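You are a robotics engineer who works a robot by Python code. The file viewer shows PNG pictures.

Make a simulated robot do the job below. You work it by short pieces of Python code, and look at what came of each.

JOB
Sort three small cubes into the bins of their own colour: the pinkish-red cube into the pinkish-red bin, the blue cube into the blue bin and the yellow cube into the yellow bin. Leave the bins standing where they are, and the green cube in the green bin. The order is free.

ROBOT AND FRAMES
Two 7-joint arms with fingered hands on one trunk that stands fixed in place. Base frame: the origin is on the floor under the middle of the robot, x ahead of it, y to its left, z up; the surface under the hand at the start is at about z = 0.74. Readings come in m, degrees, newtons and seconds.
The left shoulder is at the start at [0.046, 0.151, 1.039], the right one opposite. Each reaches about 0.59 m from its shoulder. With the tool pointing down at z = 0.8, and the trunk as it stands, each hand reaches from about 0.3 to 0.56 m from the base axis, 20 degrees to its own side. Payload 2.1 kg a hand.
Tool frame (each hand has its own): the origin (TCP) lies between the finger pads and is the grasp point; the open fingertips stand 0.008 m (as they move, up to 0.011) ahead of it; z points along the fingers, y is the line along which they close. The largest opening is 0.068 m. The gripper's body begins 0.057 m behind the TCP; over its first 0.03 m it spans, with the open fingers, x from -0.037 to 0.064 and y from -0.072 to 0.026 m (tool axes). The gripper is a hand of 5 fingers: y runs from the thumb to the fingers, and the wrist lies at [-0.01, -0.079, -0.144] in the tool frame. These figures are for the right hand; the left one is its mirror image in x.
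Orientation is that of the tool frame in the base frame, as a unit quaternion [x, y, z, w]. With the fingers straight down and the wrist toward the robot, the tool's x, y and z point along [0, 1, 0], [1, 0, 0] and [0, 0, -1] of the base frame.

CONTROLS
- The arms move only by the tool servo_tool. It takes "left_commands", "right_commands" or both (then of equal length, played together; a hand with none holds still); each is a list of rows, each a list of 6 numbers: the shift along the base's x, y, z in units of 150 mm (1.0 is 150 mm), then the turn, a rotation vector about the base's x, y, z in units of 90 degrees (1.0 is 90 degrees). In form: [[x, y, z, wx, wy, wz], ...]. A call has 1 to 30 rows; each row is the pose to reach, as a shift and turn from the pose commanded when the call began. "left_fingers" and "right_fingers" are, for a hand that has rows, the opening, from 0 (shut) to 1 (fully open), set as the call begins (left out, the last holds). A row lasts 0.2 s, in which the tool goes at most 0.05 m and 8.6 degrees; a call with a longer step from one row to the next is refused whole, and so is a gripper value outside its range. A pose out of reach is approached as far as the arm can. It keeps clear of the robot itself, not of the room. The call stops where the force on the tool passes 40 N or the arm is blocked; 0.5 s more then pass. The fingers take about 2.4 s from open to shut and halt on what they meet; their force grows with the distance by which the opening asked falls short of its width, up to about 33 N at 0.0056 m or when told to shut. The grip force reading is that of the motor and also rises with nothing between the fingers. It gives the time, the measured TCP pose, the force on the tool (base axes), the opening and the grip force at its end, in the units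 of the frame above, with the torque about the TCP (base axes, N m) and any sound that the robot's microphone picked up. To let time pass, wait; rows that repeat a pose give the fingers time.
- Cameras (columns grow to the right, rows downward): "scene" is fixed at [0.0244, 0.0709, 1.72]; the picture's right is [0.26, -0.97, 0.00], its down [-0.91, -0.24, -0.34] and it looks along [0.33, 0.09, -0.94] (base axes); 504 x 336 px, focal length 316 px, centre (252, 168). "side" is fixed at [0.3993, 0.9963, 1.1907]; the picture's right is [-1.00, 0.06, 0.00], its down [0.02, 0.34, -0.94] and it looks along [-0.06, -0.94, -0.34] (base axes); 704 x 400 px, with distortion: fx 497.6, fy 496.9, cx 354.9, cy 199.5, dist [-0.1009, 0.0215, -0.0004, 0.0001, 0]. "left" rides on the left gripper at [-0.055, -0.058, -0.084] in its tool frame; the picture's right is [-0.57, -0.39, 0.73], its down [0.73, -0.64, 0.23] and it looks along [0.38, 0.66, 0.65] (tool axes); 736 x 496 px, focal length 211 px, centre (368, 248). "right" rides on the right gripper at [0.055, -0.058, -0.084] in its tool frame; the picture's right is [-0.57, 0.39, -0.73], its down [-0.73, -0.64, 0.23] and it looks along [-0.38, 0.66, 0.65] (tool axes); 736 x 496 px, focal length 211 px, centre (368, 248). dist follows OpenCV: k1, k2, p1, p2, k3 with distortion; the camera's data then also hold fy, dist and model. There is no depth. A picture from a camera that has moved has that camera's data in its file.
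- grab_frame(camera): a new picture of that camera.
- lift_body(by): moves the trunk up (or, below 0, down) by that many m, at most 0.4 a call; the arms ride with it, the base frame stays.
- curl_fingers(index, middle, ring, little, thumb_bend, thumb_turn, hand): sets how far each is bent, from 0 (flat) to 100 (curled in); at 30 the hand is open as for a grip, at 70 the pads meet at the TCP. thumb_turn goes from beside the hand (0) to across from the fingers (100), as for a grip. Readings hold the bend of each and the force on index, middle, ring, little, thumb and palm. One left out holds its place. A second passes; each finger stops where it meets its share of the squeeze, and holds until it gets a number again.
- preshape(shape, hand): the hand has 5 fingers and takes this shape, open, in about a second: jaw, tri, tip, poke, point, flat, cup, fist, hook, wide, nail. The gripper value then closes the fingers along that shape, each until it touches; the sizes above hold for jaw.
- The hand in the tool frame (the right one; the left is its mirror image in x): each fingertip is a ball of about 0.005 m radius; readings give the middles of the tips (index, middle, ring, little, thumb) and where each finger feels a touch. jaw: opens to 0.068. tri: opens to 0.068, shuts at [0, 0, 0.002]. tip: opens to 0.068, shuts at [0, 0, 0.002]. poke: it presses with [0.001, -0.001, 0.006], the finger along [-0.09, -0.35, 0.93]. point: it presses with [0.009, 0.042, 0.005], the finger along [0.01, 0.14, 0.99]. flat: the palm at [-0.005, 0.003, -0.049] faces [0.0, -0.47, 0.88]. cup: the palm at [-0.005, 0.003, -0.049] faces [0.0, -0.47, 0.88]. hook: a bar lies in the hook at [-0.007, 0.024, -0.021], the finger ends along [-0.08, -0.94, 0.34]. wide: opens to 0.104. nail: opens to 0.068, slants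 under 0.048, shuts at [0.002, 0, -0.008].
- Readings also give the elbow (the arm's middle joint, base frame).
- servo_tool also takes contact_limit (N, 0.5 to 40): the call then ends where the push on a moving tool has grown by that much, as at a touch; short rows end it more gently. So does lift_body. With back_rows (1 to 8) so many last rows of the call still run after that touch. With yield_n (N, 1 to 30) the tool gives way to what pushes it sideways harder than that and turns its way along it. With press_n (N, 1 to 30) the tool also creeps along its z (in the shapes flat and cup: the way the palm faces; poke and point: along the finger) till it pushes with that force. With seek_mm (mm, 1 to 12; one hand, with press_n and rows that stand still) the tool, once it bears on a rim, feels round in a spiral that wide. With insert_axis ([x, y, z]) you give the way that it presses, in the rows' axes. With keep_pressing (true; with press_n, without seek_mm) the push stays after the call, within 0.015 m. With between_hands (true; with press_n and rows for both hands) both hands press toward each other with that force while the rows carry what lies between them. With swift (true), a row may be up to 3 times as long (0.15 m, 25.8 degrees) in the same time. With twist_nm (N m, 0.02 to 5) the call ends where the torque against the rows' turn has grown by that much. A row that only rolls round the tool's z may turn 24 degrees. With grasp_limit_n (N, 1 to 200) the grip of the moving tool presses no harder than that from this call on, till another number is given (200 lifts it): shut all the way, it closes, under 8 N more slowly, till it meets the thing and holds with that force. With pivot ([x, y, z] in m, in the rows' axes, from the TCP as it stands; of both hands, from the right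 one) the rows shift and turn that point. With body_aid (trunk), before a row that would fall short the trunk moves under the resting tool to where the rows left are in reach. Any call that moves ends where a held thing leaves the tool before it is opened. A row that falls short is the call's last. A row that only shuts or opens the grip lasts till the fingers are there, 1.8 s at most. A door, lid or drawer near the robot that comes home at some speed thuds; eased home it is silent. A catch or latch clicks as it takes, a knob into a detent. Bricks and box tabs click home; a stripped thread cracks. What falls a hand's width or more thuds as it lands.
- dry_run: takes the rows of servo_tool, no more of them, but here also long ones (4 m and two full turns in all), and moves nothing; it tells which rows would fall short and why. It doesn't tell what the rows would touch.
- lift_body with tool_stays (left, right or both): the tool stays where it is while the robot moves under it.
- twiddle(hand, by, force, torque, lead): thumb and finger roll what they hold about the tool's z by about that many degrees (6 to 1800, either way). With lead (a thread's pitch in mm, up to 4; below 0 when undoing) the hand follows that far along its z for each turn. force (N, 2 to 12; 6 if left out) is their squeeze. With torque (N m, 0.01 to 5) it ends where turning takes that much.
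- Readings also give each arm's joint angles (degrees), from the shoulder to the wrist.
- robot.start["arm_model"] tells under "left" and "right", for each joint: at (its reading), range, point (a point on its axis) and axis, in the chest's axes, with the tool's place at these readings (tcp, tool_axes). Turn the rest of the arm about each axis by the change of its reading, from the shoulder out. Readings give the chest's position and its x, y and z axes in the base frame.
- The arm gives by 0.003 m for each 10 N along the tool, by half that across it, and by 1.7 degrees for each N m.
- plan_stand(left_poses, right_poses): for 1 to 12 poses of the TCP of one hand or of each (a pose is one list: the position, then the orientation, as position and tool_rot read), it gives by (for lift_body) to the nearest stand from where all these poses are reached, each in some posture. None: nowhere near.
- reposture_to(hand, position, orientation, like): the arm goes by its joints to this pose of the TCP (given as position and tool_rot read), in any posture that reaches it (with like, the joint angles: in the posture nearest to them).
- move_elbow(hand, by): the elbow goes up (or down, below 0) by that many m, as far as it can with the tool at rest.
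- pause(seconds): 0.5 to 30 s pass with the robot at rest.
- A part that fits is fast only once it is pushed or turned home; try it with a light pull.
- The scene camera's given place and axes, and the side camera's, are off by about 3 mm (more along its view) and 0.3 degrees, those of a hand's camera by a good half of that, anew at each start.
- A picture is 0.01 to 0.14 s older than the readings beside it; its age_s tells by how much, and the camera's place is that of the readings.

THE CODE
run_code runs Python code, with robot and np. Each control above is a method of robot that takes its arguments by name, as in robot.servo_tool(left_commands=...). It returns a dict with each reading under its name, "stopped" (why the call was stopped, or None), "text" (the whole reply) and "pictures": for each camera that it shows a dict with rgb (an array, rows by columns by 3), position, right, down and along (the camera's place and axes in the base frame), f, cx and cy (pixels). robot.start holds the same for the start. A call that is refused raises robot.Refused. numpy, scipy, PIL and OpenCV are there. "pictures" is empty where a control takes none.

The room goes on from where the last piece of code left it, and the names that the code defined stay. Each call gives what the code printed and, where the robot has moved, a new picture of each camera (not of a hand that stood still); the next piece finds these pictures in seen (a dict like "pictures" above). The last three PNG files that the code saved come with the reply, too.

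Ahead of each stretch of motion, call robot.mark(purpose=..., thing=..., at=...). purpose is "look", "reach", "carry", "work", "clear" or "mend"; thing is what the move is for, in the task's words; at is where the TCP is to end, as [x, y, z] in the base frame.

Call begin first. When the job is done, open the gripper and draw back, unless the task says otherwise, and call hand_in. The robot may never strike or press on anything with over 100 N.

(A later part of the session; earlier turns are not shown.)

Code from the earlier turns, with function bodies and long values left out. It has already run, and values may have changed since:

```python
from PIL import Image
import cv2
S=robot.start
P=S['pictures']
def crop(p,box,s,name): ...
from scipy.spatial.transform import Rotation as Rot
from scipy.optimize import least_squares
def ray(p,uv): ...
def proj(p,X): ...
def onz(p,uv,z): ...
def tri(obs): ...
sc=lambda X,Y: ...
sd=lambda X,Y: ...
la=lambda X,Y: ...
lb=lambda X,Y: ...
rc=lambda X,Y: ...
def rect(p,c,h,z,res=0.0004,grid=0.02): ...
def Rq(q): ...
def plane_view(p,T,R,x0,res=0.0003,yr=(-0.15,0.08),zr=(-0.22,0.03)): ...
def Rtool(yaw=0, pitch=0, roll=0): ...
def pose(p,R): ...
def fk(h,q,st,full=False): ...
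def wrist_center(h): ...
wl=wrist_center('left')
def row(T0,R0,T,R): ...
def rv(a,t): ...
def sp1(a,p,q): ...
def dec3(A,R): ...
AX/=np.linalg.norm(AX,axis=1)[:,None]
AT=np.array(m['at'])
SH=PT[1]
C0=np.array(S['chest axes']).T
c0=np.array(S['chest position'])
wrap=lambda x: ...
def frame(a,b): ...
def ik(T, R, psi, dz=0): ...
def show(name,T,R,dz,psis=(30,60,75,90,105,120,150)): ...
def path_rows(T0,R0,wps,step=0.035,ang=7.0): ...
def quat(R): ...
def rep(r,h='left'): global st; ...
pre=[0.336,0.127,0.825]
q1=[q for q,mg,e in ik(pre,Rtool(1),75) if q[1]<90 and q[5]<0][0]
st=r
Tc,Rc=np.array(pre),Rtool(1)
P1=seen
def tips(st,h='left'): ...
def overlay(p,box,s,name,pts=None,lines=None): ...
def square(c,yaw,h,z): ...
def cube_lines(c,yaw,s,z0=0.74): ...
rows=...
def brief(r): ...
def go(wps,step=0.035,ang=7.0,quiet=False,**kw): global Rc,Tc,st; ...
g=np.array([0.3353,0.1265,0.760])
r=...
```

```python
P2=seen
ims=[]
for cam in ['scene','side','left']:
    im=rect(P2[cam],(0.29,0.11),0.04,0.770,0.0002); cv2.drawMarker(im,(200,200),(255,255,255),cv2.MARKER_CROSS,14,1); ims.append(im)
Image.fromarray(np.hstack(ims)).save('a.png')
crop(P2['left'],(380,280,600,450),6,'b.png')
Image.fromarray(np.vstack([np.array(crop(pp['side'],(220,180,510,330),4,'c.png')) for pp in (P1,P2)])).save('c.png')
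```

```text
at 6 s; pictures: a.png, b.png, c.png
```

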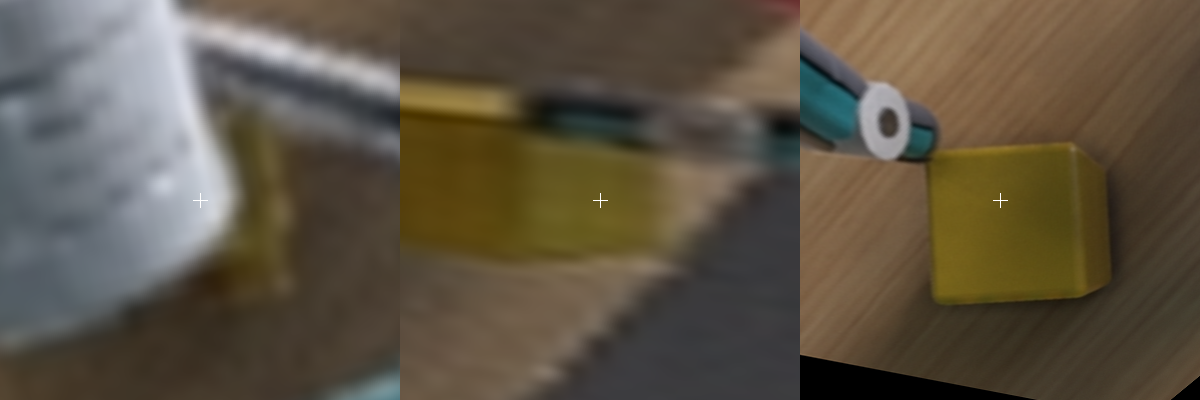

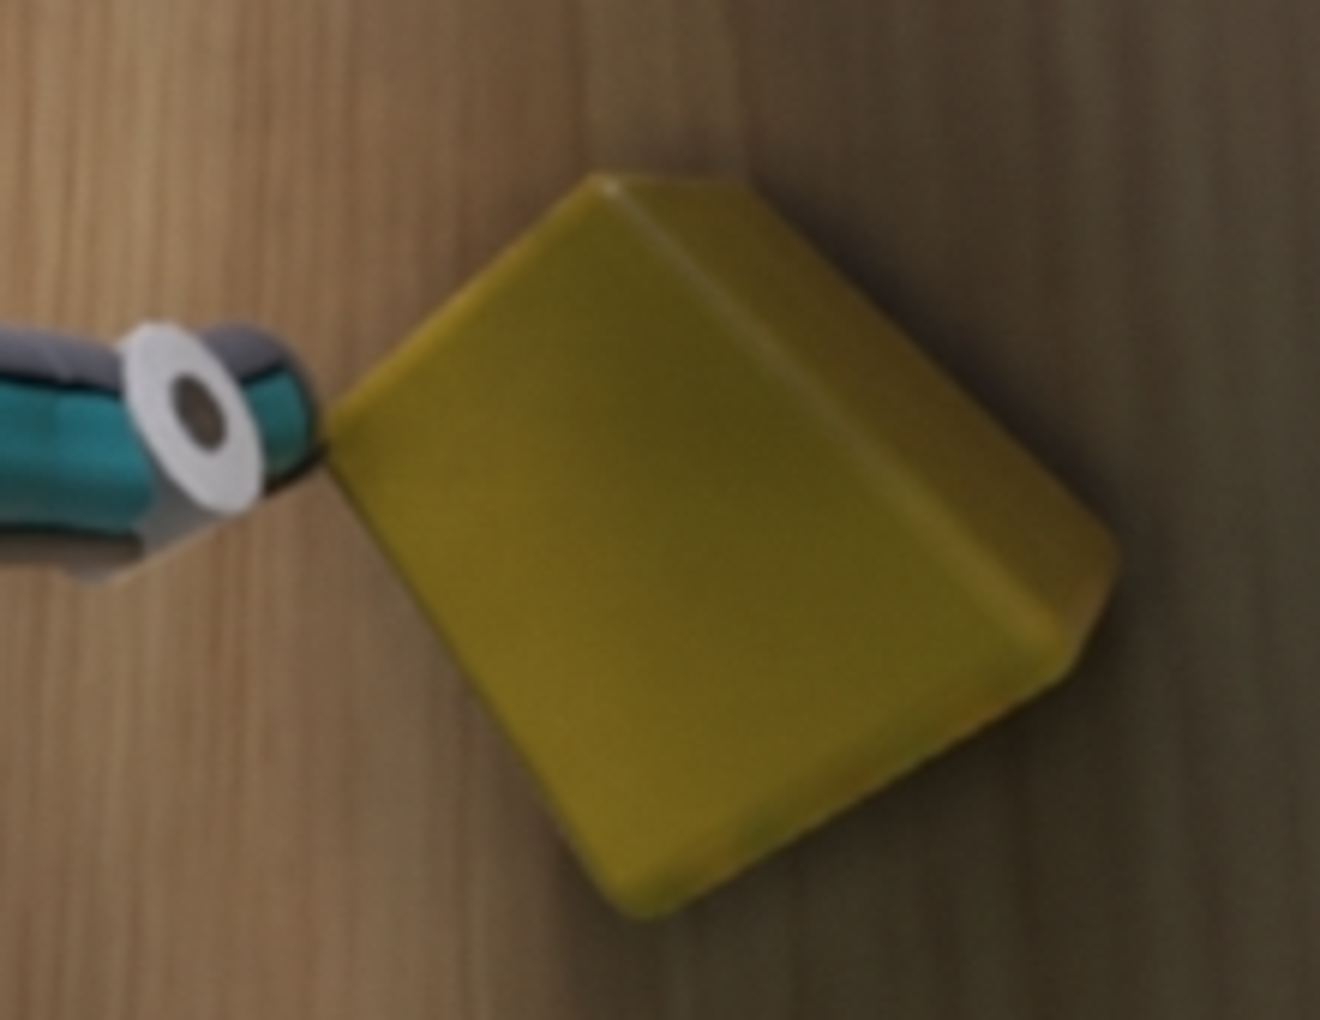

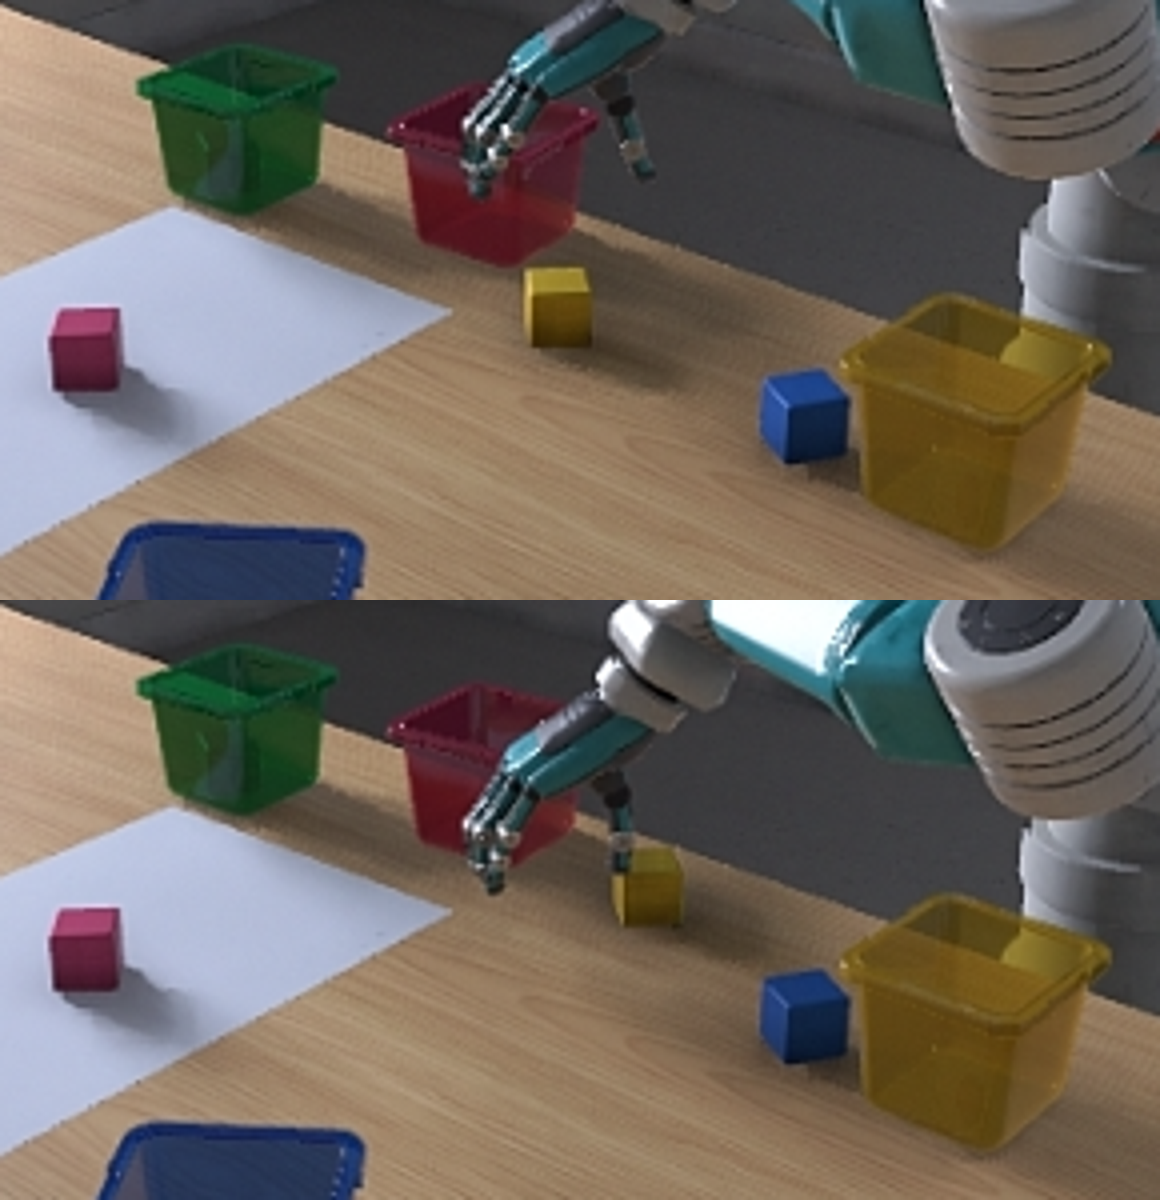

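```python
def grab(cams=('scene','side','left')):
    global st
    o={}
    for c in cams:
        r=robot.grab_frame(camera=c);o[c]=r['pictures'][c]
    return o,r
P3,r=grab();print(r['text'])
print({k:(P2[k]['age_s'],P3[k]['age_s']) for k in P3},P2['left']['position'],P3['left']['position'],P2['left']['along'],P3['left']['along'])
ims=[]
for cam in ['scene','side','left']:
    im=rect(P3[cam],(0.29,0.11),0.04,0.770,0.0002); cv2.drawMarker(im,(200,200),(255,255,255),cv2.MARKER_CROSS,14,1); ims.append(im)
Image.fromarray(np.hstack(ims)).save('a.png')
Image.fromarray(np.hstack([overlay(P1['side'],(330,210,400,280),10,None,None,cube_lines((0.335,0.128),1,0.03)),overlay(P3['side'],(330,210,400,280),10,None,tips(st),cube_lines((0.288,0.109),3,0.03))])).save('b.png')
```

```text
taken
{'scene': (0.09, 0.09), 'side': (0.082, 0.082), 'left': (0.096, 0.096)} [0.2806 0.0716 0.8629] [0.2806 0.0716 0.8629] [ 0.6438  0.3828 -0.6626] [ 0.6438  0.3828 -0.6626]
at 6 s; pictures: a.png, b.png
```

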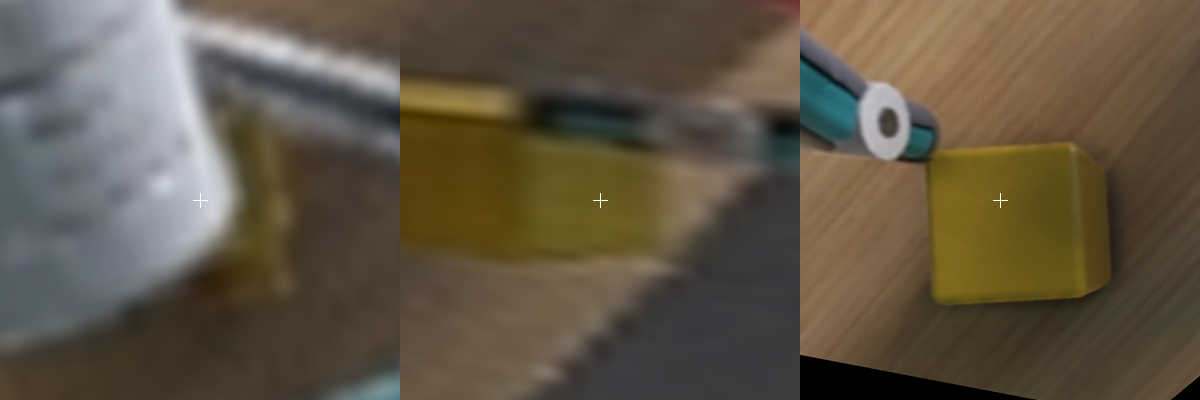

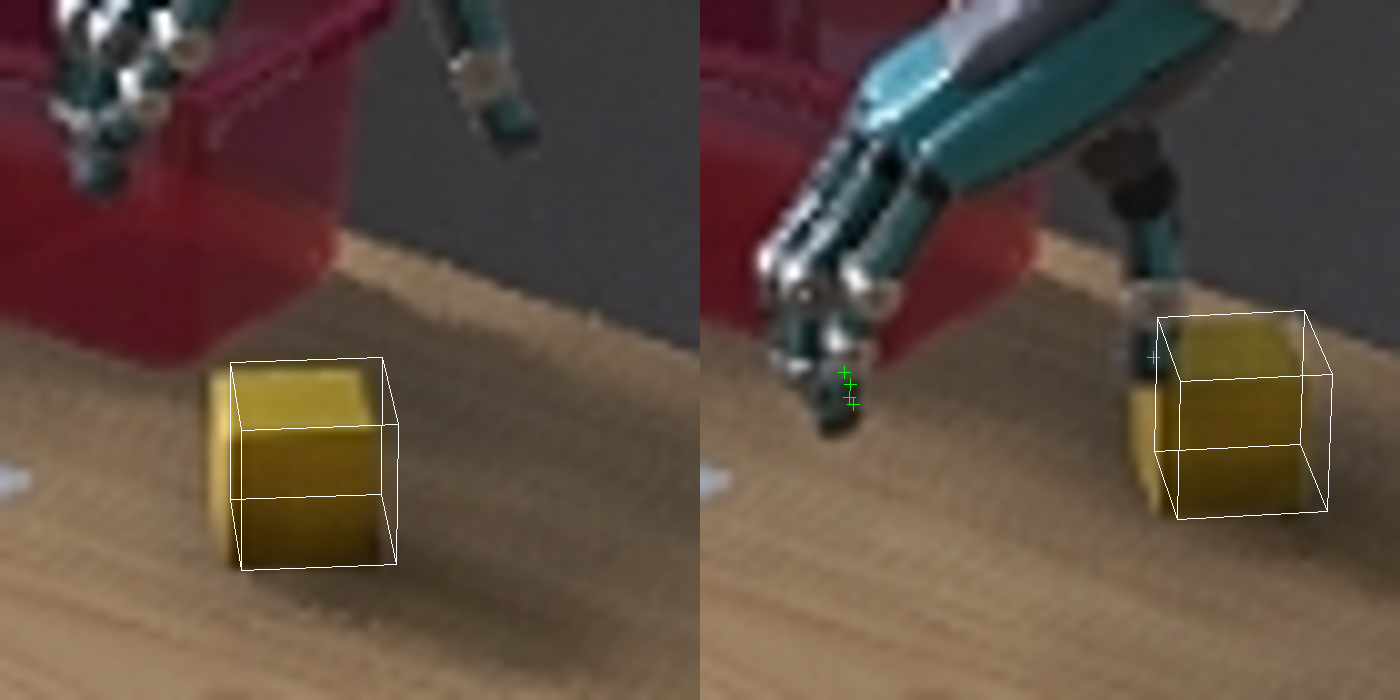

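```python
g=np.array([0.2885,0.107,0.760]);Rg=Rtool(2)
w1=[(Tc+[0,0,0.011],Rc),((0.322,0.120,0.791),Rg),((0.297,0.110,0.790),Rg),(g+[0,0,0.026],Rg)]
d=robot.dry_run(left_commands=path_rows(Tc,Rc,w1+[(g,Rg)]));print(d['text'])
if 'fall short' not in d['text'].split('\n')[0] or 'none' in d['text'].split('\n')[0].lower():
    robot.mark(purpose='mend',thing='yellow cube',at=list(map(float,g)))
    r=go(w1,left_fingers=0.85)
    overlay(r['pictures']['left'],(300,160,520,400),4,'a.png',tips(st),cube_lines((0.2885,0.109),2,0.03))
```

```text
every row is in reach
left fingertips at the last pose, as now bent (base frame): [[0.32, 0.103, 0.758], [0.319, 0.114, 0.758], [0.32, 0.125, 0.761], [0.32, 0.135, 0.771], [0.26, 0.105, 0.758]]
stopped: None
   clock: 7.4
   left_position: [0.2899, 0.1058, 0.7875]
   left_tool_rot: [0.695, 0.719, 0.003, 0.003]
   left_wrist_force: [-0.5, 0.2, -0.3]
   left_gripper_width: 0.0575
   left_gripper_force: 0.1
   left_bend: [36.0, 36.0, 36.0, 37.0, 36.0, 98.0]
   left_finger forces: [0.2, 0.1, 0.0, 0.0, 0.0, 0.1]
   left_fingertips: [[-0.004, 0.0326, 0.0029], [0.0072, 0.0349, 0.0038], [0.0179, 0.0346, -0.0001], [0.0274, 0.0339, -0.0111], [-0.0001, -0.0341, 0.0015]]
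   left_joint angles: [46.8, 51.8, -72.8, 138.9, 15.6, -90.2, 80.2]
   left_elbow: [0.152, 0.3075, 0.927]
   right_position: [0.4141, 0.0316, 1.0592]
   left joints allow a turn about the tool's z of: [260.0, -30.0]
   trunk travel left (down, up): [-0.281, 0.623]
   chest position: [0.031, 0.0008, 1.0415]
   stops so far: 1, the hardest at 43 N
Traceback (most recent call last):
  File "code15", line 8, in <module>
    overlay(r['pictures']['left'],(300,160,520,400),4,'a.png',tips(st),cube_lines((0.2885,0.109),2,0.03))
            ~~~~~~~~~~~~~^^^^^^^^
KeyError: 'left'
at 7 s; pictures: scene, left, side
```

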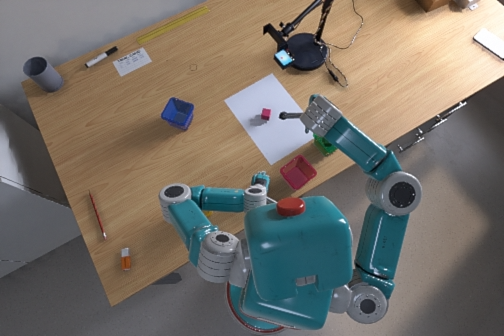

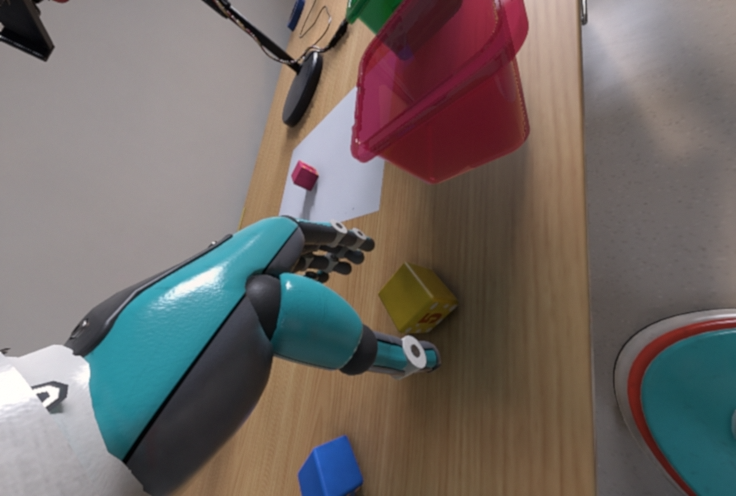

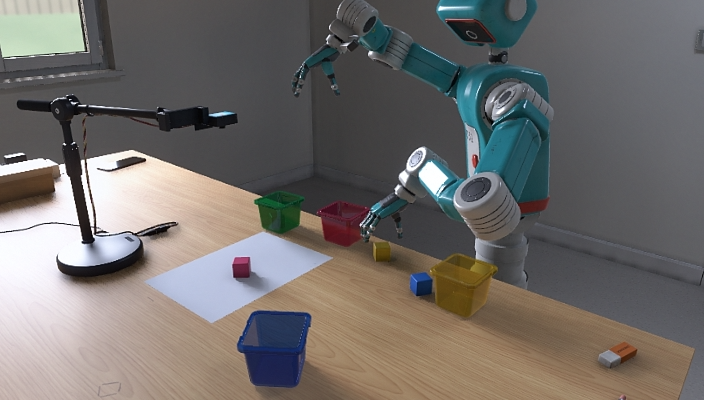

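```python
P4=seen
a=overlay(P4['left'],(330,210,480,385),4,None,tips(st),cube_lines((0.2885,0.109),2,0.03))
e=np.array(st['left_elbow'])
b=overlay(P4['side'],(350,150,550,325),4,None,np.vstack([tips(st),e,e-[0,0,0.06],e-[0,0,0.12]]),cube_lines((0.2885,0.109),2,0.03))
Image.fromarray(np.hstack([a,b])).save('a.png')
def elbow_low(q,st,r=0.04,hl=0.045):
    T,R,pts=fk('left',q,st,True)
    Rs=rv(AX[0],np.radians(q[0]-AT[0]))@rv(AX[1],np.radians(q[1]-AT[1]))@rv(AX[2],np.radians(q[2]-AT[2]))
    a=np.array(st['chest axes']).T@Rs@AX[3]
    return pts[3],a,pts[3][2]-abs(a[2])*hl-r*np.sqrt(1-a[2]**2)
print(elbow_low(st['left_joint angles'],st))
show('g',g,Rg,0,(60,75,90))
```

```text
(array([0.1517, 0.3063, 0.9265]), array([-0.5828, -0.1823, -0.792 ]), np.float64(0.8664281591035108))
g dz 0 d=0.215
    60 [ 28  47 -57 133   8 -86  69] m11 [0.119 0.296 0.891]
    75 [ 47  52 -79 133  12 -83  83] m11 [0.149 0.307 0.925]
    90 [  69   52 -103  133   15  -80   97] m11 [0.18  0.307 0.961]
    90 [  69   52 -103  133 -165   80  -83] m-1 [0.18  0.307 0.961]
at 7 s; pictures: a.png
```

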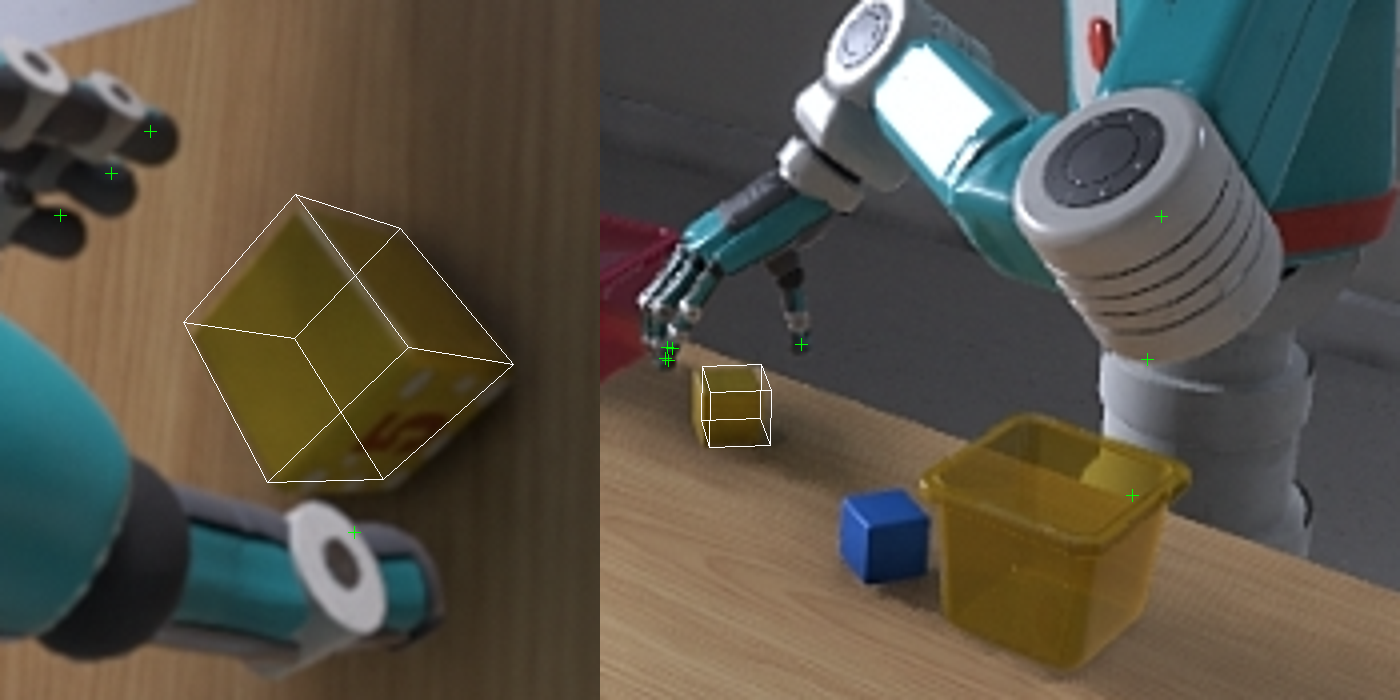

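```python
robot.mark(purpose='reach',thing='yellow cube',at=list(map(float,g)))
r=go([(g,Rg)],contact_limit=6)
if r['stopped'] is None and np.linalg.norm(np.array(r['left_position'])-g)<0.003 and max(r['left_finger forces'])<1:
    r=go([(g,Rg)],left_fingers=0.0,grasp_limit_n=10)
```

```text
stopped: None
   clock: 8.8
   left_position: [0.2896, 0.107, 0.7597]
   left_tool_rot: [0.695, 0.719, 0.003, 0.001]
   left_wrist_force: [0.2, 1.4, -0.2]
   left_gripper_width: 0.0575
   left_gripper_force: 0.1
   left_bend: [36.0, 36.0, 36.0, 37.0, 36.0, 98.0]
   left_finger forces: [0.1, 0.0, 0.0, 0.0, 0.0, 0.0]
   left_fingertips: [[-0.004, 0.0326, 0.0029], [0.0072, 0.0349, 0.0038], [0.0179, 0.0346, -0.0001], [0.0274, 0.0339, -0.0111], [-0.0001, -0.0341, 0.0015]]
   left_joint angles: [43.1, 51.2, -75.0, 133.9, 10.2, -84.8, 80.8]
   left_elbow: [0.1441, 0.3056, 0.9161]
   right_position: [0.4142, 0.0315, 1.0591]
   left joints allow a turn about the tool's z of: [260.0, -40.0]
   trunk travel left (down, up): [-0.281, 0.623]
   chest position: [0.0311, 0.0008, 1.0415]
   stops so far: 1, the hardest at 43 N
stopped: None
   clock: 10.9
   left_position: [0.2897, 0.1069, 0.76]
   left_tool_rot: [0.695, 0.719, 0.003, 0.002]
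   left_wrist_force: [-0.2, 0.7, -0.4]
   left_mean force: [0.14, -0.05, -0.1]
   left_gripper_width: 0.0225
   left_gripper_force: 9.6
   left_bend: [56.0, 57.0, 58.0, 64.0, 54.0, 100.0]
   left_finger forces: [5.4, 2.8, 1.8, 0.0, 9.8, 0.0]
   left_fingertips: [[-0.0035, 0.0159, 0.0027], [0.0068, 0.0165, 0.0022], [0.0193, 0.0152, 0.0008], [0.0283, 0.0113, -0.009], [-0.001, -0.0189, 0.0022]]
   left_touch: [[-0.0047, 0.0138, 0.0031], [0.0072, 0.0135, 0.0031], [0.0188, 0.012, 0.0019], -, [-0.0008, -0.0159, 0.0019]]
   left_joint angles: [43.1, 51.2, -75.0, 133.9, 10.2, -84.8, 80.8]
   left_elbow: [0.1439, 0.3057, 0.9175]
   right_position: [0.4143, 0.0315, 1.0591]
   left joints allow a turn about the tool's z of: [260.0, -40.0]
   trunk travel left (down, up): [-0.281, 0.623]
   chest position: [0.0311, 0.0008, 1.0415]
   stops so far: 1, the hardest at 43 N
at 11 s; pictures: scene, left, side
```

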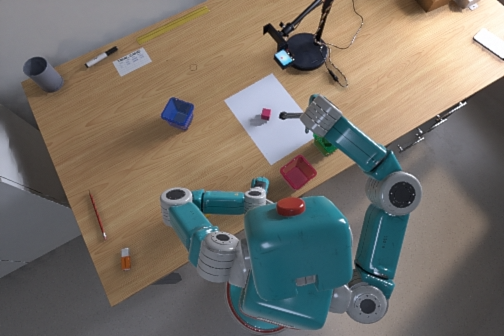

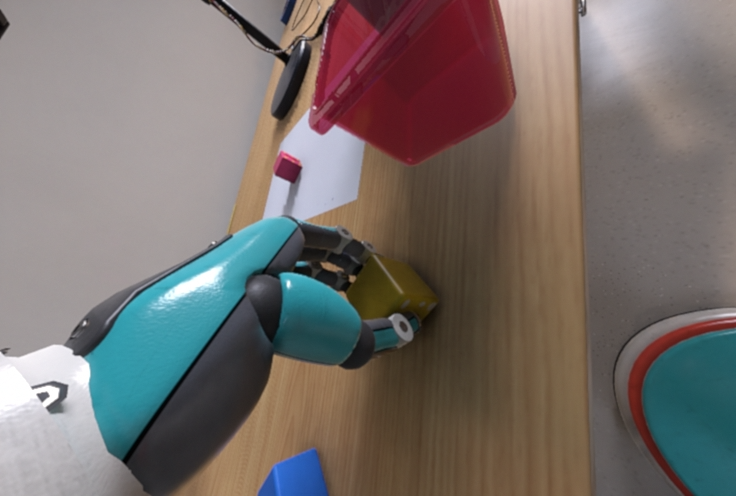

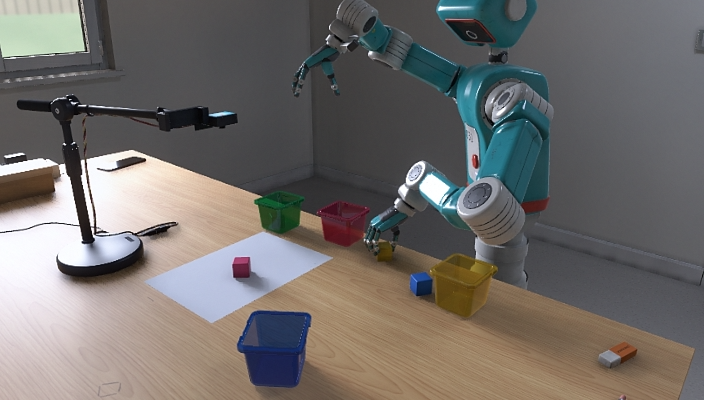

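```python
P5=seen;st5=st
Tm=np.array(st['left_position']);Rm=Rq(st['left_tool_rot'])
dz=np.array([0,0,-0.09])
for yw in (-44,-20,0):
    wps=[(np.array((0.25,0.21,0.85))+dz,Rtool(yw/2)),(np.array((0.177,0.283,0.845))+dz,Rtool(yw)),(np.array((0.177,0.283,0.775))+dz,Rtool(yw)),(np.array((0.177,0.283,0.835))+dz,Rtool(yw)),(np.array((0.24,0.225,0.835))+dz,Rtool(14,0,14)),(np.array((0.236,0.238,0.76))+dz,Rtool(14,0,14))]
    rows=path_rows(Tc,Rc,wps,0.04,8);print(yw,len(rows),robot.dry_run(left_commands=rows)['text'])
    print([round(np.linalg.norm(T+R@wl-(C0@SH+c0)),3) for T,R in wps])
print(Rtool(14,0,14)@wl)
ps=dict(P5['side']);ps['cx']=ps['cx']-1.5
Image.fromarray(np.hstack([plane_view(ps,Tm,Rm,0.007,0.0002,(-0.07,0.06),(-0.1,0.03)),plane_view(P5['left'],Tm,Rm,-0.006,0.0002,(-0.07,0.06),(-0.1,0.03))])).save('a.png')
```

```text
-44 20 every row is in reach
left fingertips at the last pose, as now bent (base frame): [[0.253, 0.238, 0.667], [0.251, 0.249, 0.669], [0.247, 0.259, 0.674], [0.243, 0.265, 0.685], [0.219, 0.232, 0.668]]
[np.float64(0.215), np.float64(0.253), np.float64(0.298), np.float64(0.259), np.float64(0.199), np.float64(0.261)]
-20 17 every row is in reach
left fingertips at the last pose, as now bent (base frame): [[0.253, 0.238, 0.667], [0.251, 0.249, 0.669], [0.247, 0.259, 0.674], [0.243, 0.265, 0.685], [0.219, 0.232, 0.668]]
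[np.float64(0.204), np.float64(0.228), np.float64(0.277), np.float64(0.234), np.float64(0.199), np.float64(0.261)]
0 15 every row is in reach
left fingertips at the last pose, as now bent (base frame): [[0.253, 0.238, 0.667], [0.251, 0.249, 0.669], [0.247, 0.259, 0.674], [0.243, 0.265, 0.685], [0.219, 0.232, 0.668]]
[np.float64(0.197), np.float64(0.207), np.float64(0.26), np.float64(0.214), np.float64(0.199), np.float64(0.261)]
[-0.0707 -0.0436  0.1419]
at 11 s; pictures: scene, side, a.png
```

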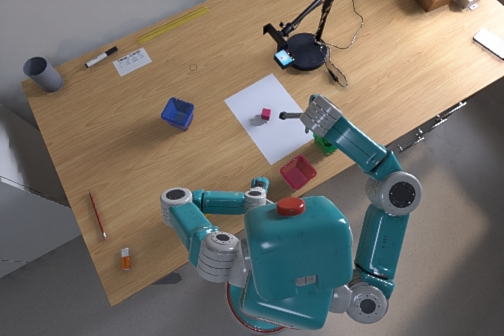

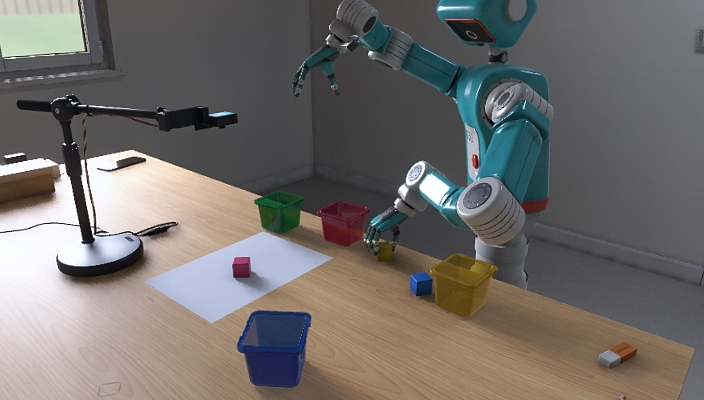

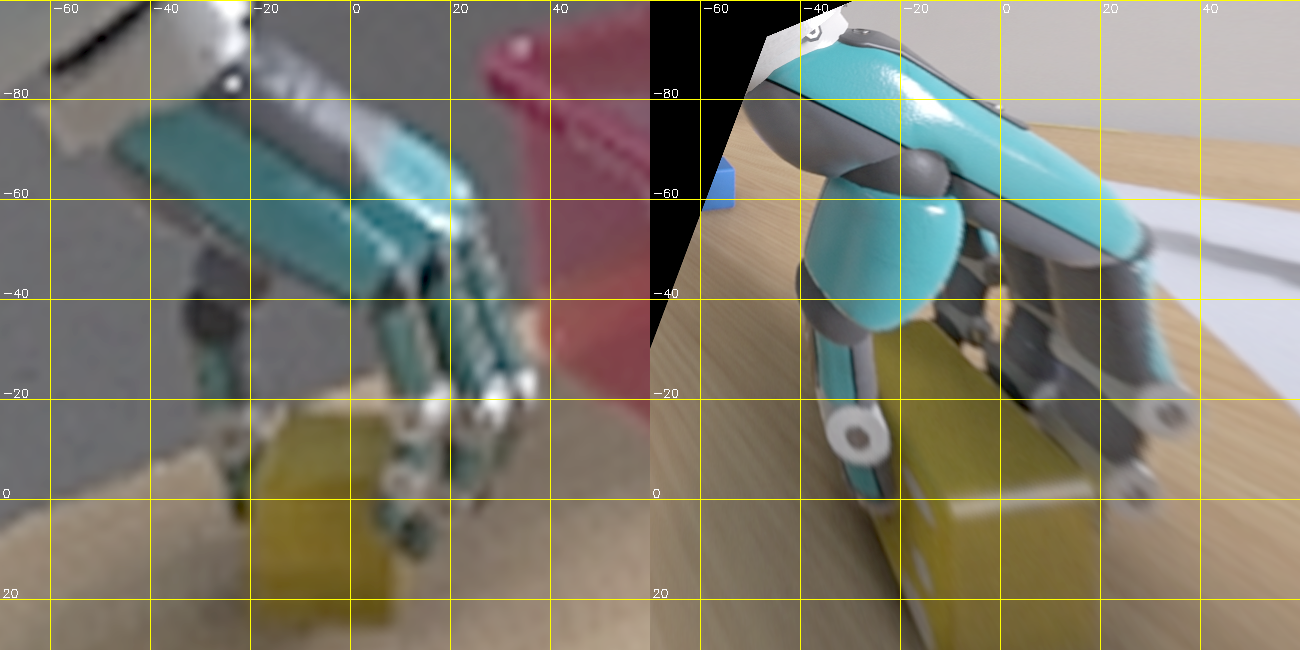

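```python
def hand_model(a,cube=None):
    # a: 0 holding the cube, 1 fully open
    cl=[[(-.008,.021,-.05),(-.007,.030,-.021),(-.005,.024,-.005),(-.0035,.016,.003)],[(.006,.021,-.05),(.006,.031,-.020),(.0065,.025,-.005),(.007,.0165,.003)],
        [(.019,.017,-.051),(.019,.028,-.022),(.019,.023,-.007),(.019,.016,.001)],[(.032,.011,-.052),(.031,.022,-.029),(.030,.021,-.016),(.028,.018,-.008)],
        [(-.004,-.02,-.058),(-.001,-.026,-.035),(0,-.023,-.012),(0,-.018,.002)]]
    op=[[(-.008,.021,-.05),(-.007,.037,-.025),(-.005,.040,-.008),(-.0036,.038,.002)],[(.006,.021,-.05),(.006,.039,-.025),(.0065,.042,-.008),(.007,.039,.003)],
        [(.019,.017,-.051),(.019,.036,-.027),(.018,.040,-.011),(.018,.039,0)],[(.032,.011,-.052),(.031,.029,-.034),(.030,.035,-.022),(.028,.037,-.012)],
        [(-.004,-.02,-.058),(-.001,-.027,-.032),(0,-.034,-.01),(0,-.039,.001)]]
    J=np.array(cl)*(1-a)+np.array(op)*a;rad=[[.007,.0065,.006,.005]]*4+[[.012,.008,.0065,.0055]];out=[]
    for f in range(5):
        for k in range(3):
            for s in np.linspace(0,1,6): out.append(np.r_[J[f,k]*(1-s)+J[f,k+1]*s,rad[f][k]*(1-s)+rad[f][k+1]*s])
    for x in np.linspace(-.007,.029,5):
        for s in np.linspace(0,1,8): out.append([x,.012*(1-s)-.036*s,-.055*(1-s)-.076*s,.009+.002*s])
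    out+= [[-.055,-.062,-.086,.015],[.01,-.04,-.095,.026],[.01,-.079,-.144,.05]]
    if cube is not None:
        for p in cube: out.append(np.r_[p,.001])
    return np.array(out)
def cube_pts(c,R=np.eye(3),h=.0145): return [np.array(c)+R@np.array([a,b,d])*h for a in(-1,1) for b in(-1,1) for d in(-1,1)]
from scipy.spatial import cKDTree
def bin_cloud(c,yaw):
    pts=[]
    def ring(h,rc_,z):
        for k in range(4):
            Rk=rv([0,0,1],k*np.pi/2)
            for t in np.arange(-(h-rc_),h-rc_,.0015): pts.append(Rk@[h,t,z])
            for a in np.linspace(0,np.pi/2,10): pts.append(Rk@[h-rc_+rc_*np.cos(a),h-rc_+rc_*np.sin(a),z])
    for z in np.arange(.741,.8071,.0015): ring(.031+.007*(z-.741)/.066,.007,z)
    for h in np.arange(.038,.0461,.002): ring(h,h-.031,.807)
    for z in (.805,.803,.801): ring(.046,.015,z)
    return cKDTree(np.array(pts)@rv([0,0,1],np.radians(yaw)).T+[c[0],c[1],0])
def clear(tree,H,T,R): return (tree.query(H[:,:3]@R.T+T)[0]-H[:,3]).min()
B0=bin_cloud((0,0),0)
Hh=np.vstack([hand_model(0,cube_pts((.002,-.001,.005))),hand_model(0.3)])
from scipy.optimize import minimize
def best_off(tree,H,R,z,c=(0,0),zs=None):
    zs=np.arange(z,0.83,0.008)
    f=lambda o:-min(clear(tree,H,np.array([c[0]+o[0]/1e3,c[1]+o[1]/1e3,zz]),R) for zz in zs)*1e3
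    o0=-(R@np.array([8,3,-15]))[:2]
    s=minimize(f,o0,method='Nelder-Mead',options=dict(initial_simplex=[o0,o0+[3,0],o0+[0,3]],xatol=.2,fatol=.05))
    return np.round(s.x,1),round(-s.fun,1)
for yw in (0,15,30,45,60,75):
    print(yw,[best_off(B0,Hh,Rtool(yw),z) for z in (0.765,0.775,0.785,0.795)])
```

```text
0 [(array([-3. , -7.4]), np.float64(-1.1)), (array([-3. , -6.5]), np.float64(0.0)), (array([-3. , -7.4]), np.float64(1.0)), (array([-2.4, -8.3]), np.float64(2.7))]
15 [(array([-3.1, -6.7]), np.float64(-0.3)), (array([-3.2, -7.1]), np.float64(0.8)), (array([-3.1, -7.7]), np.float64(1.8)), (array([-2.5, -8.1]), np.float64(3.5))]
30 [(array([ -3.3, -10.6]), np.float64(1.4)), (array([ -3.6, -10.6]), np.float64(2.5)), (array([ -3.5, -10.6]), np.float64(3.5)), (array([ -2.4, -10.1]), np.float64(5.0))]
45 [(array([-0.6, -9.6]), np.float64(0.0)), (array([ 1.6, -9.6]), np.float64(1.1)), (array([ 1.6, -9.6]), np.float64(2.1)), (array([ 2. , -9.1]), np.float64(3.7))]
60 [(array([ 6.6, -6.4]), np.float64(-0.9)), (array([ 4.6, -6.4]), np.float64(0.1)), (array([ 5.3, -6.4]), np.float64(1.2)), (array([ 5.6, -5.9]), np.float64(2.7))]
75 [(array([ 7. , -3.8]), np.float64(-0.9)), (array([ 2.6, -3.8]), np.float64(0.1)), (array([ 7.9, -3.8]), np.float64(1.2)), (array([ 8. , -3.4]), np.float64(2.6))]
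at 11 s; pictures: none, as the robot has not moved
```

```python
for yw,pt,ro in [(25,0,0),(30,0,0),(35,0,0),(30,8,0),(30,-8,0),(30,0,10),(30,0,20),(35,0,14),(35,8,14),(35,15,0),(35,15,14)]:
    print(yw,pt,ro,[best_off(B0,Hh,Rtool(yw,pt,ro),z) for z in (0.775,0.785)])
YB=(0.1765,0.287);Ry=Rtool(-12)
print(best_off(bin_cloud(YB,-44),Hh,Ry,0.78,YB))
o,_=best_off(bin_cloud(YB,-44),Hh,Ry,0.78,YB)
hv=np.array([YB[0]+o[0]/1e3,YB[1]+o[1]/1e3,0.843])
robot.mark(purpose='carry',thing='yellow cube',at=[float(hv[0]),float(hv[1]),0.78])
r=robot.lift_body(by=0.085);st=r;brief(r)
Tc=Tc+[0,0,0.085]
if r['stopped'] is None and r['left_gripper_force']>5 and np.linalg.norm(np.array(r['left_position'])-Tc)<0.004:
    wps=[((0.275,0.165,0.847),Rtool(-2)),((0.24,0.228,0.848),Rtool(-7)),((0.19,0.27,0.845),Rtool(-11)),(hv,Ry)]
    d=robot.dry_run(left_commands=path_rows(Tc,Rc,wps));print(d['text'])
    if d['text'].startswith('every'): r=go(wps)
```

```text
25 0 0 [(array([ -3.5, -10.6]), np.float64(1.9)), (array([-3.5, -9.4]), np.float64(3.0))]
30 0 0 [(array([ -3.6, -10.6]), np.float64(2.5)), (array([ -3.5, -10.6]), np.float64(3.5))]
35 0 0 [(array([ -4.2, -10.6]), np.float64(2.0)), (array([ -3.7, -10.5]), np.float64(3.0))]
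30 8 0 [(array([-0.5, -9.6]), np.float64(3.0)), (array([ -0.7, -10.4]), np.float64(4.4))]
30 -8 0 [(array([ -5.2, -11. ]), np.float64(1.0)), (array([ -6.2, -10.9]), np.float64(2.2))]
30 0 10 [(array([-5.2, -8. ]), np.float64(2.3)), (array([-5.2, -8.9]), np.float64(3.3))]
30 0 20 [(array([-6.2, -2.2]), np.float64(1.4)), (array([-6.2, -2. ]), np.float64(2.4))]
35 0 14 [(array([-5.4, -5.4]), np.float64(1.9)), (array([-5.3, -5.7]), np.float64(3.2))]
35 8 14 [(array([-1.5, -2.1]), np.float64(1.0)), (array([-3. , -3.5]), np.float64(3.4))]
35 15 0 [(array([ 3. , -6.3]), np.float64(1.4)), (array([ 1.5, -7. ]), np.float64(3.3))]
35 15 14 [(array([0.9, 0.9]), np.float64(-0.2)), (array([-0.9, -0.9]), np.float64(2.5))]
(array([-9.6, -5.3]), np.float64(2.7))
stopped: None
   clock: 12.5
   left_position: [0.2899, 0.1067, 0.8449]
   left_tool_rot: [0.695, 0.719, 0.002, 0.001]
   left_wrist_force: [0.3, -1.3, 0.9]
   left_gripper_width: 0.0226
   left_gripper_force: 10.0
   left_bend: [57.0, 57.0, 58.0, 64.0, 53.0, 100.0]
   left_finger forces: [5.3, 2.8, 2.2, 0.1, 10.2, 0.0]
   left_fingertips: [[-0.003, 0.0158, 0.0031], [0.0091, 0.016, 0.0035], [0.0184, 0.0146, 0.0011], [0.0286, 0.0104, -0.0076], [-0.0001, -0.0186, 0.0016]]
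   left_touch: [[-0.0029, 0.0134, 0.0028], [0.0071, 0.0128, 0.0029], [0.0183, 0.0116, 0.0006], -, [0.0009, -0.0174, 0.0025]]
   left_joint angles: [16.5, 40.1, -45.3, 131.3, 5.3, -86.4, 58.3]
   left_elbow: [0.0928, 0.2797, 0.9537]
   right_position: [0.4162, 0.0305, 1.1424]
   trunk travel left (down, up): [-0.366, 0.538]
   chest position: [0.0219, 0.0007, 1.1269]
   stops so far: 1, the hardest at 43 N
every row is in reach
left fingertips at the last pose, as now bent (base frame): [[0.183, 0.275, 0.841], [0.185, 0.286, 0.841], [0.186, 0.296, 0.843], [0.185, 0.306, 0.852], [0.149, 0.285, 0.841]]
stopped: None
   clock: 14.5
   left_position: [0.168, 0.2805, 0.8431]
   left_tool_rot: [0.777, 0.629, -0.001, 0.002]
   left_wrist_force: [-0.2, -0.1, 0.4]
   left_gripper_width: 0.0218
   left_gripper_force: 9.9
   left_bend: [57.0, 57.0, 58.0, 64.0, 53.0, 100.0]
   left_finger forces: [5.0, 2.8, 2.5, 0.1, 10.2, 0.1]
   left_fingertips: [[-0.0044, 0.0167, 0.003], [0.0091, 0.016, 0.0035], [0.0184, 0.0146, 0.0011], [0.0286, 0.0104, -0.0076], [0.0016, -0.0197, 0.0019]]
   left_touch: [[-0.0043, 0.0132, 0.0031], [0.0063, 0.0127, 0.0032], [0.0175, 0.0124, 0.001], -, [0.0006, -0.0179, 0.002]]
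   left_joint angles: [0.6, 110.4, -71.5, 133.5, -53.6, -29.8, 133.7]
   left_elbow: [0.0465, 0.3628, 1.1787]
   right_position: [0.4136, 0.0296, 1.1431]
   left joints allow a turn about the tool's z of: [10.0, -40.0]
   trunk travel left (down, up): [-0.366, 0.538]
   chest position: [0.0211, 0.0014, 1.128]
   stops so far: 1, the hardest at 43 N
at 14 s; pictures: scene, right, left, side
```

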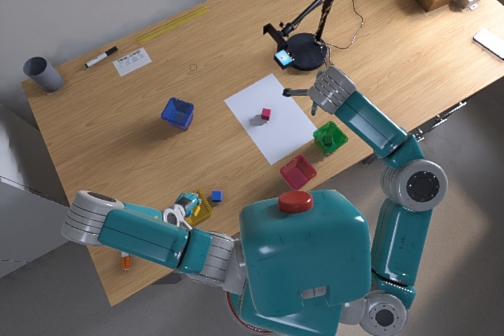

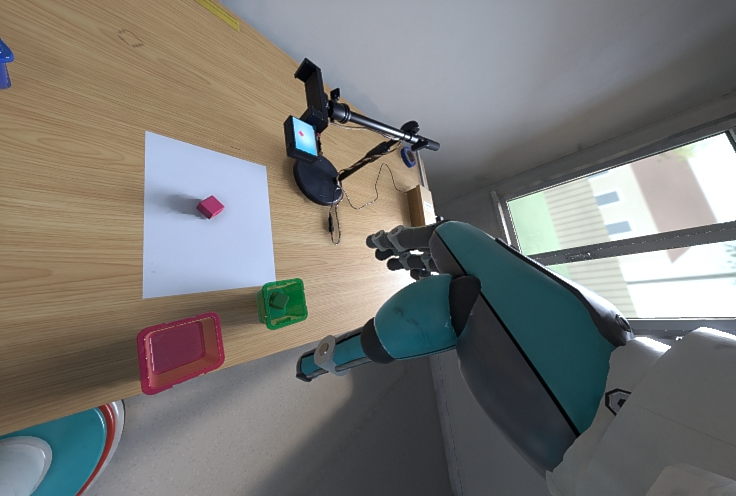

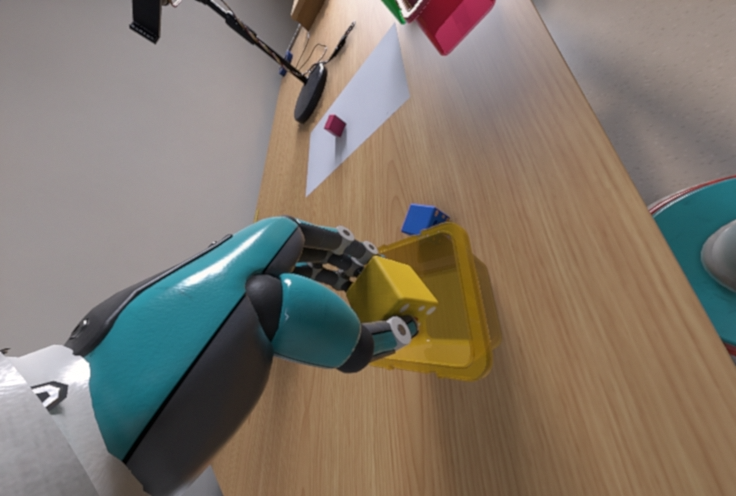

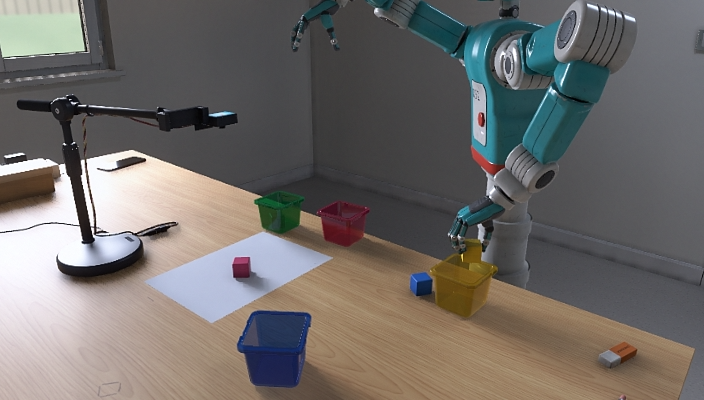

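```python
P6=seen;st6=st;print(st['chest axes'])
from scipy.ndimage import map_coordinates, gaussian_filter
pc=np.array([[0.3874,0.1,0.741],[0.5855,0.3207,0.741],[0.7405,0.1814,0.741],[0.5424,-0.0393,0.741]])
def edge_pts(p,A,B,ts):
    im=p['rgb'].astype(float);ch=im[...,2]-0.3*im[...,0];out=[]
    cen=proj(p,pc.mean(0))[0]
    for t in ts:
        u=proj(p,A+(B-A)*t)[0];u2=proj(p,A+(B-A)*(t+.01))[0];d=(u2-u)/np.linalg.norm(u2-u);n=np.array([-d[1],d[0]])
        if n@(cen-u)<0:n=-n
        s=np.arange(-7,7.01,.25);uv=u+s[:,None]*n-.5
        if uv.min()<1 or uv[:,0].max()>im.shape[1]-2 or uv[:,1].max()>im.shape[0]-2: continue
        col=np.stack([map_coordinates(im[...,c],[uv[:,1],uv[:,0]],order=1) for c in range(3)],1)
        o,i=col[:5].mean(0),col[-5:].mean(0)
        if not(o[0]>o[1]>o[2] and o[0]>100 and o[1]>0.68*o[0] and i[2]>i[0] and i[0]>110): continue
        v=col[:,2];mid=(o[2]+i[2])/2;k=np.where((v[:-1]<mid)&(v[1:]>=mid))[0]
        if len(k)!=1 or v.min()<o[2]-30: continue
        k=k[0];out.append(u+n*(s[k]+.25*(mid-v[k])/(v[k+1]-v[k])))
    return np.array(out)
views=[('scene',P6['scene']),('side',P['side']),('left',P['left']),('left',P1['left']),('left',P3['left']),('left',P4['left']),('left',P6['left']),('right',P['right']),('right',P6['right'])]
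E=[]
for nm,p in views:
    cnt=[]
    for k in range(4):
        e=edge_pts(p,pc[k],pc[(k+1)%4],np.linspace(.06,.94,20));cnt.append(len(e))
        if len(e)>3:E.append((nm,p,k,e))
    print(nm,cnt)
names=['scene','side','left','right']
def corr(p,x):
    M=np.c_[p['right'],p['down'],p['along']];M2=M@Rot.from_rotvec(np.radians(x[3:6])).as_matrix()
    q=dict(p);q['position']=p['position']+M@x[:3]/1e3;q['right'],q['down'],q['along']=M2.T;return q
T1=np.array([0.3358,0.1268,0.8259]);R1=Rq([0.7,0.714,-0.002,0])
tp=np.array(S['left_fingertips'])@R1.T+T1
tipobs=[(tp[0],(300+321/5,160+399/5)),(tp[1],(300+276/5,160+463/5)),(tp[2],(300+213/5,160+514/5)),(tp[3],(300+97/5,160+565/5))]
def res(x):
    c={n:x[6*i:6*i+6] for i,n in enumerate(names)};px,py,pz,yaw,w,l=x[24:30]
    R=rv([0,0,1],np.radians(yaw));C=[np.array([px,py,pz])/1e3+R@np.array([a*l/2e3,b*w/2e3,0]) for a,b in[(-1,1),(1,1),(1,-1),(-1,-1)]]
    r=[]
    for nm,p,k,e in E:
        q=corr(p,c[nm]);n=np.cross(C[k]-q['position'],C[(k+1)%4]-q['position']);n/=np.linalg.norm(n)
        r+=[n@ray(q,u)[1]*q['f']/0.8 for u in e]
    for X,u in tipobs: r+=list((proj(corr(P1['left'],c['left']),X)[0]-u)/1.5)
    for n in names:
        s=np.array([2,2,3,.25,.25,.25])*(1 if n in('scene','side') else .6);r+=list(c[n]/s)
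    r+=[(pz-740.5)/3]
    return np.array(r)
x0=np.r_[np.zeros(24),pc.mean(0)*1e3,48,210,297]
sol=least_squares(res,x0,loss='soft_l1');print(sol.x[:24].reshape(4,6),sol.x[24:],np.sqrt(np.mean(sol.fun**2)))
CAL={n:sol.x[6*i:6*i+6] for i,n in enumerate(names)}
cal=lambda PP,n:corr(PP[n],CAL[n])
def rect_sq(p,c,yaw,z,h=0.07,res=0.0003,hs=(0.038,0.0455)):
    im=rect(p,c,h,z,res)
    for hh in hs:
        s=np.array(square(c,yaw,hh,z));cv2.polylines(im,[np.c_[(c[1]+h-s[:,1])/res,(c[0]+h-s[:,0])/res].round().astype('i4')],False,(255,255,255),1)
    return im
Image.fromarray(np.vstack([np.hstack([rect_sq(cal(P,'scene'),YB,-44,.806),rect_sq(cal(P6,'side'),YB,-44,.806)]),np.hstack([rect_sq(cal(P,'left'),YB,-44,.806),rect_sq(cal(P6,'left'),YB,-44,.806)])])).save('a.png')
```

```text
[[0.9968, -0.0002, -0.0797], [0.0, 1.0, -0.0021], [0.0798, 0.0021, 0.9968]]
scene [20, 20, 13, 3]
side [19, 19, 20, 1]
left [20, 20, 20, 20]
left [6, 13, 20, 10]
left [3, 10, 18, 5]
left [4, 9, 14, 5]
left [19, 18, 16, 17]
right [20, 20, 20, 16]
right [20, 20, 20, 16]
[[ 0.0893  0.2278 -0.8743 -0.0116  0.098   0.1137]
 [ 0.1646 -0.7128  0.2294  0.0795  0.0547  0.1353]
 [-0.2121 -1.1529  4.4536  0.0861  0.1099  0.4007]
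 [-0.8415  0.0468  0.1672  0.0053  0.3199 -0.0199]] [564.0753 139.4958 741.8462  47.8658 210.6447 297.0212] 0.5013603059219033
at 14 s; pictures: a.png
```

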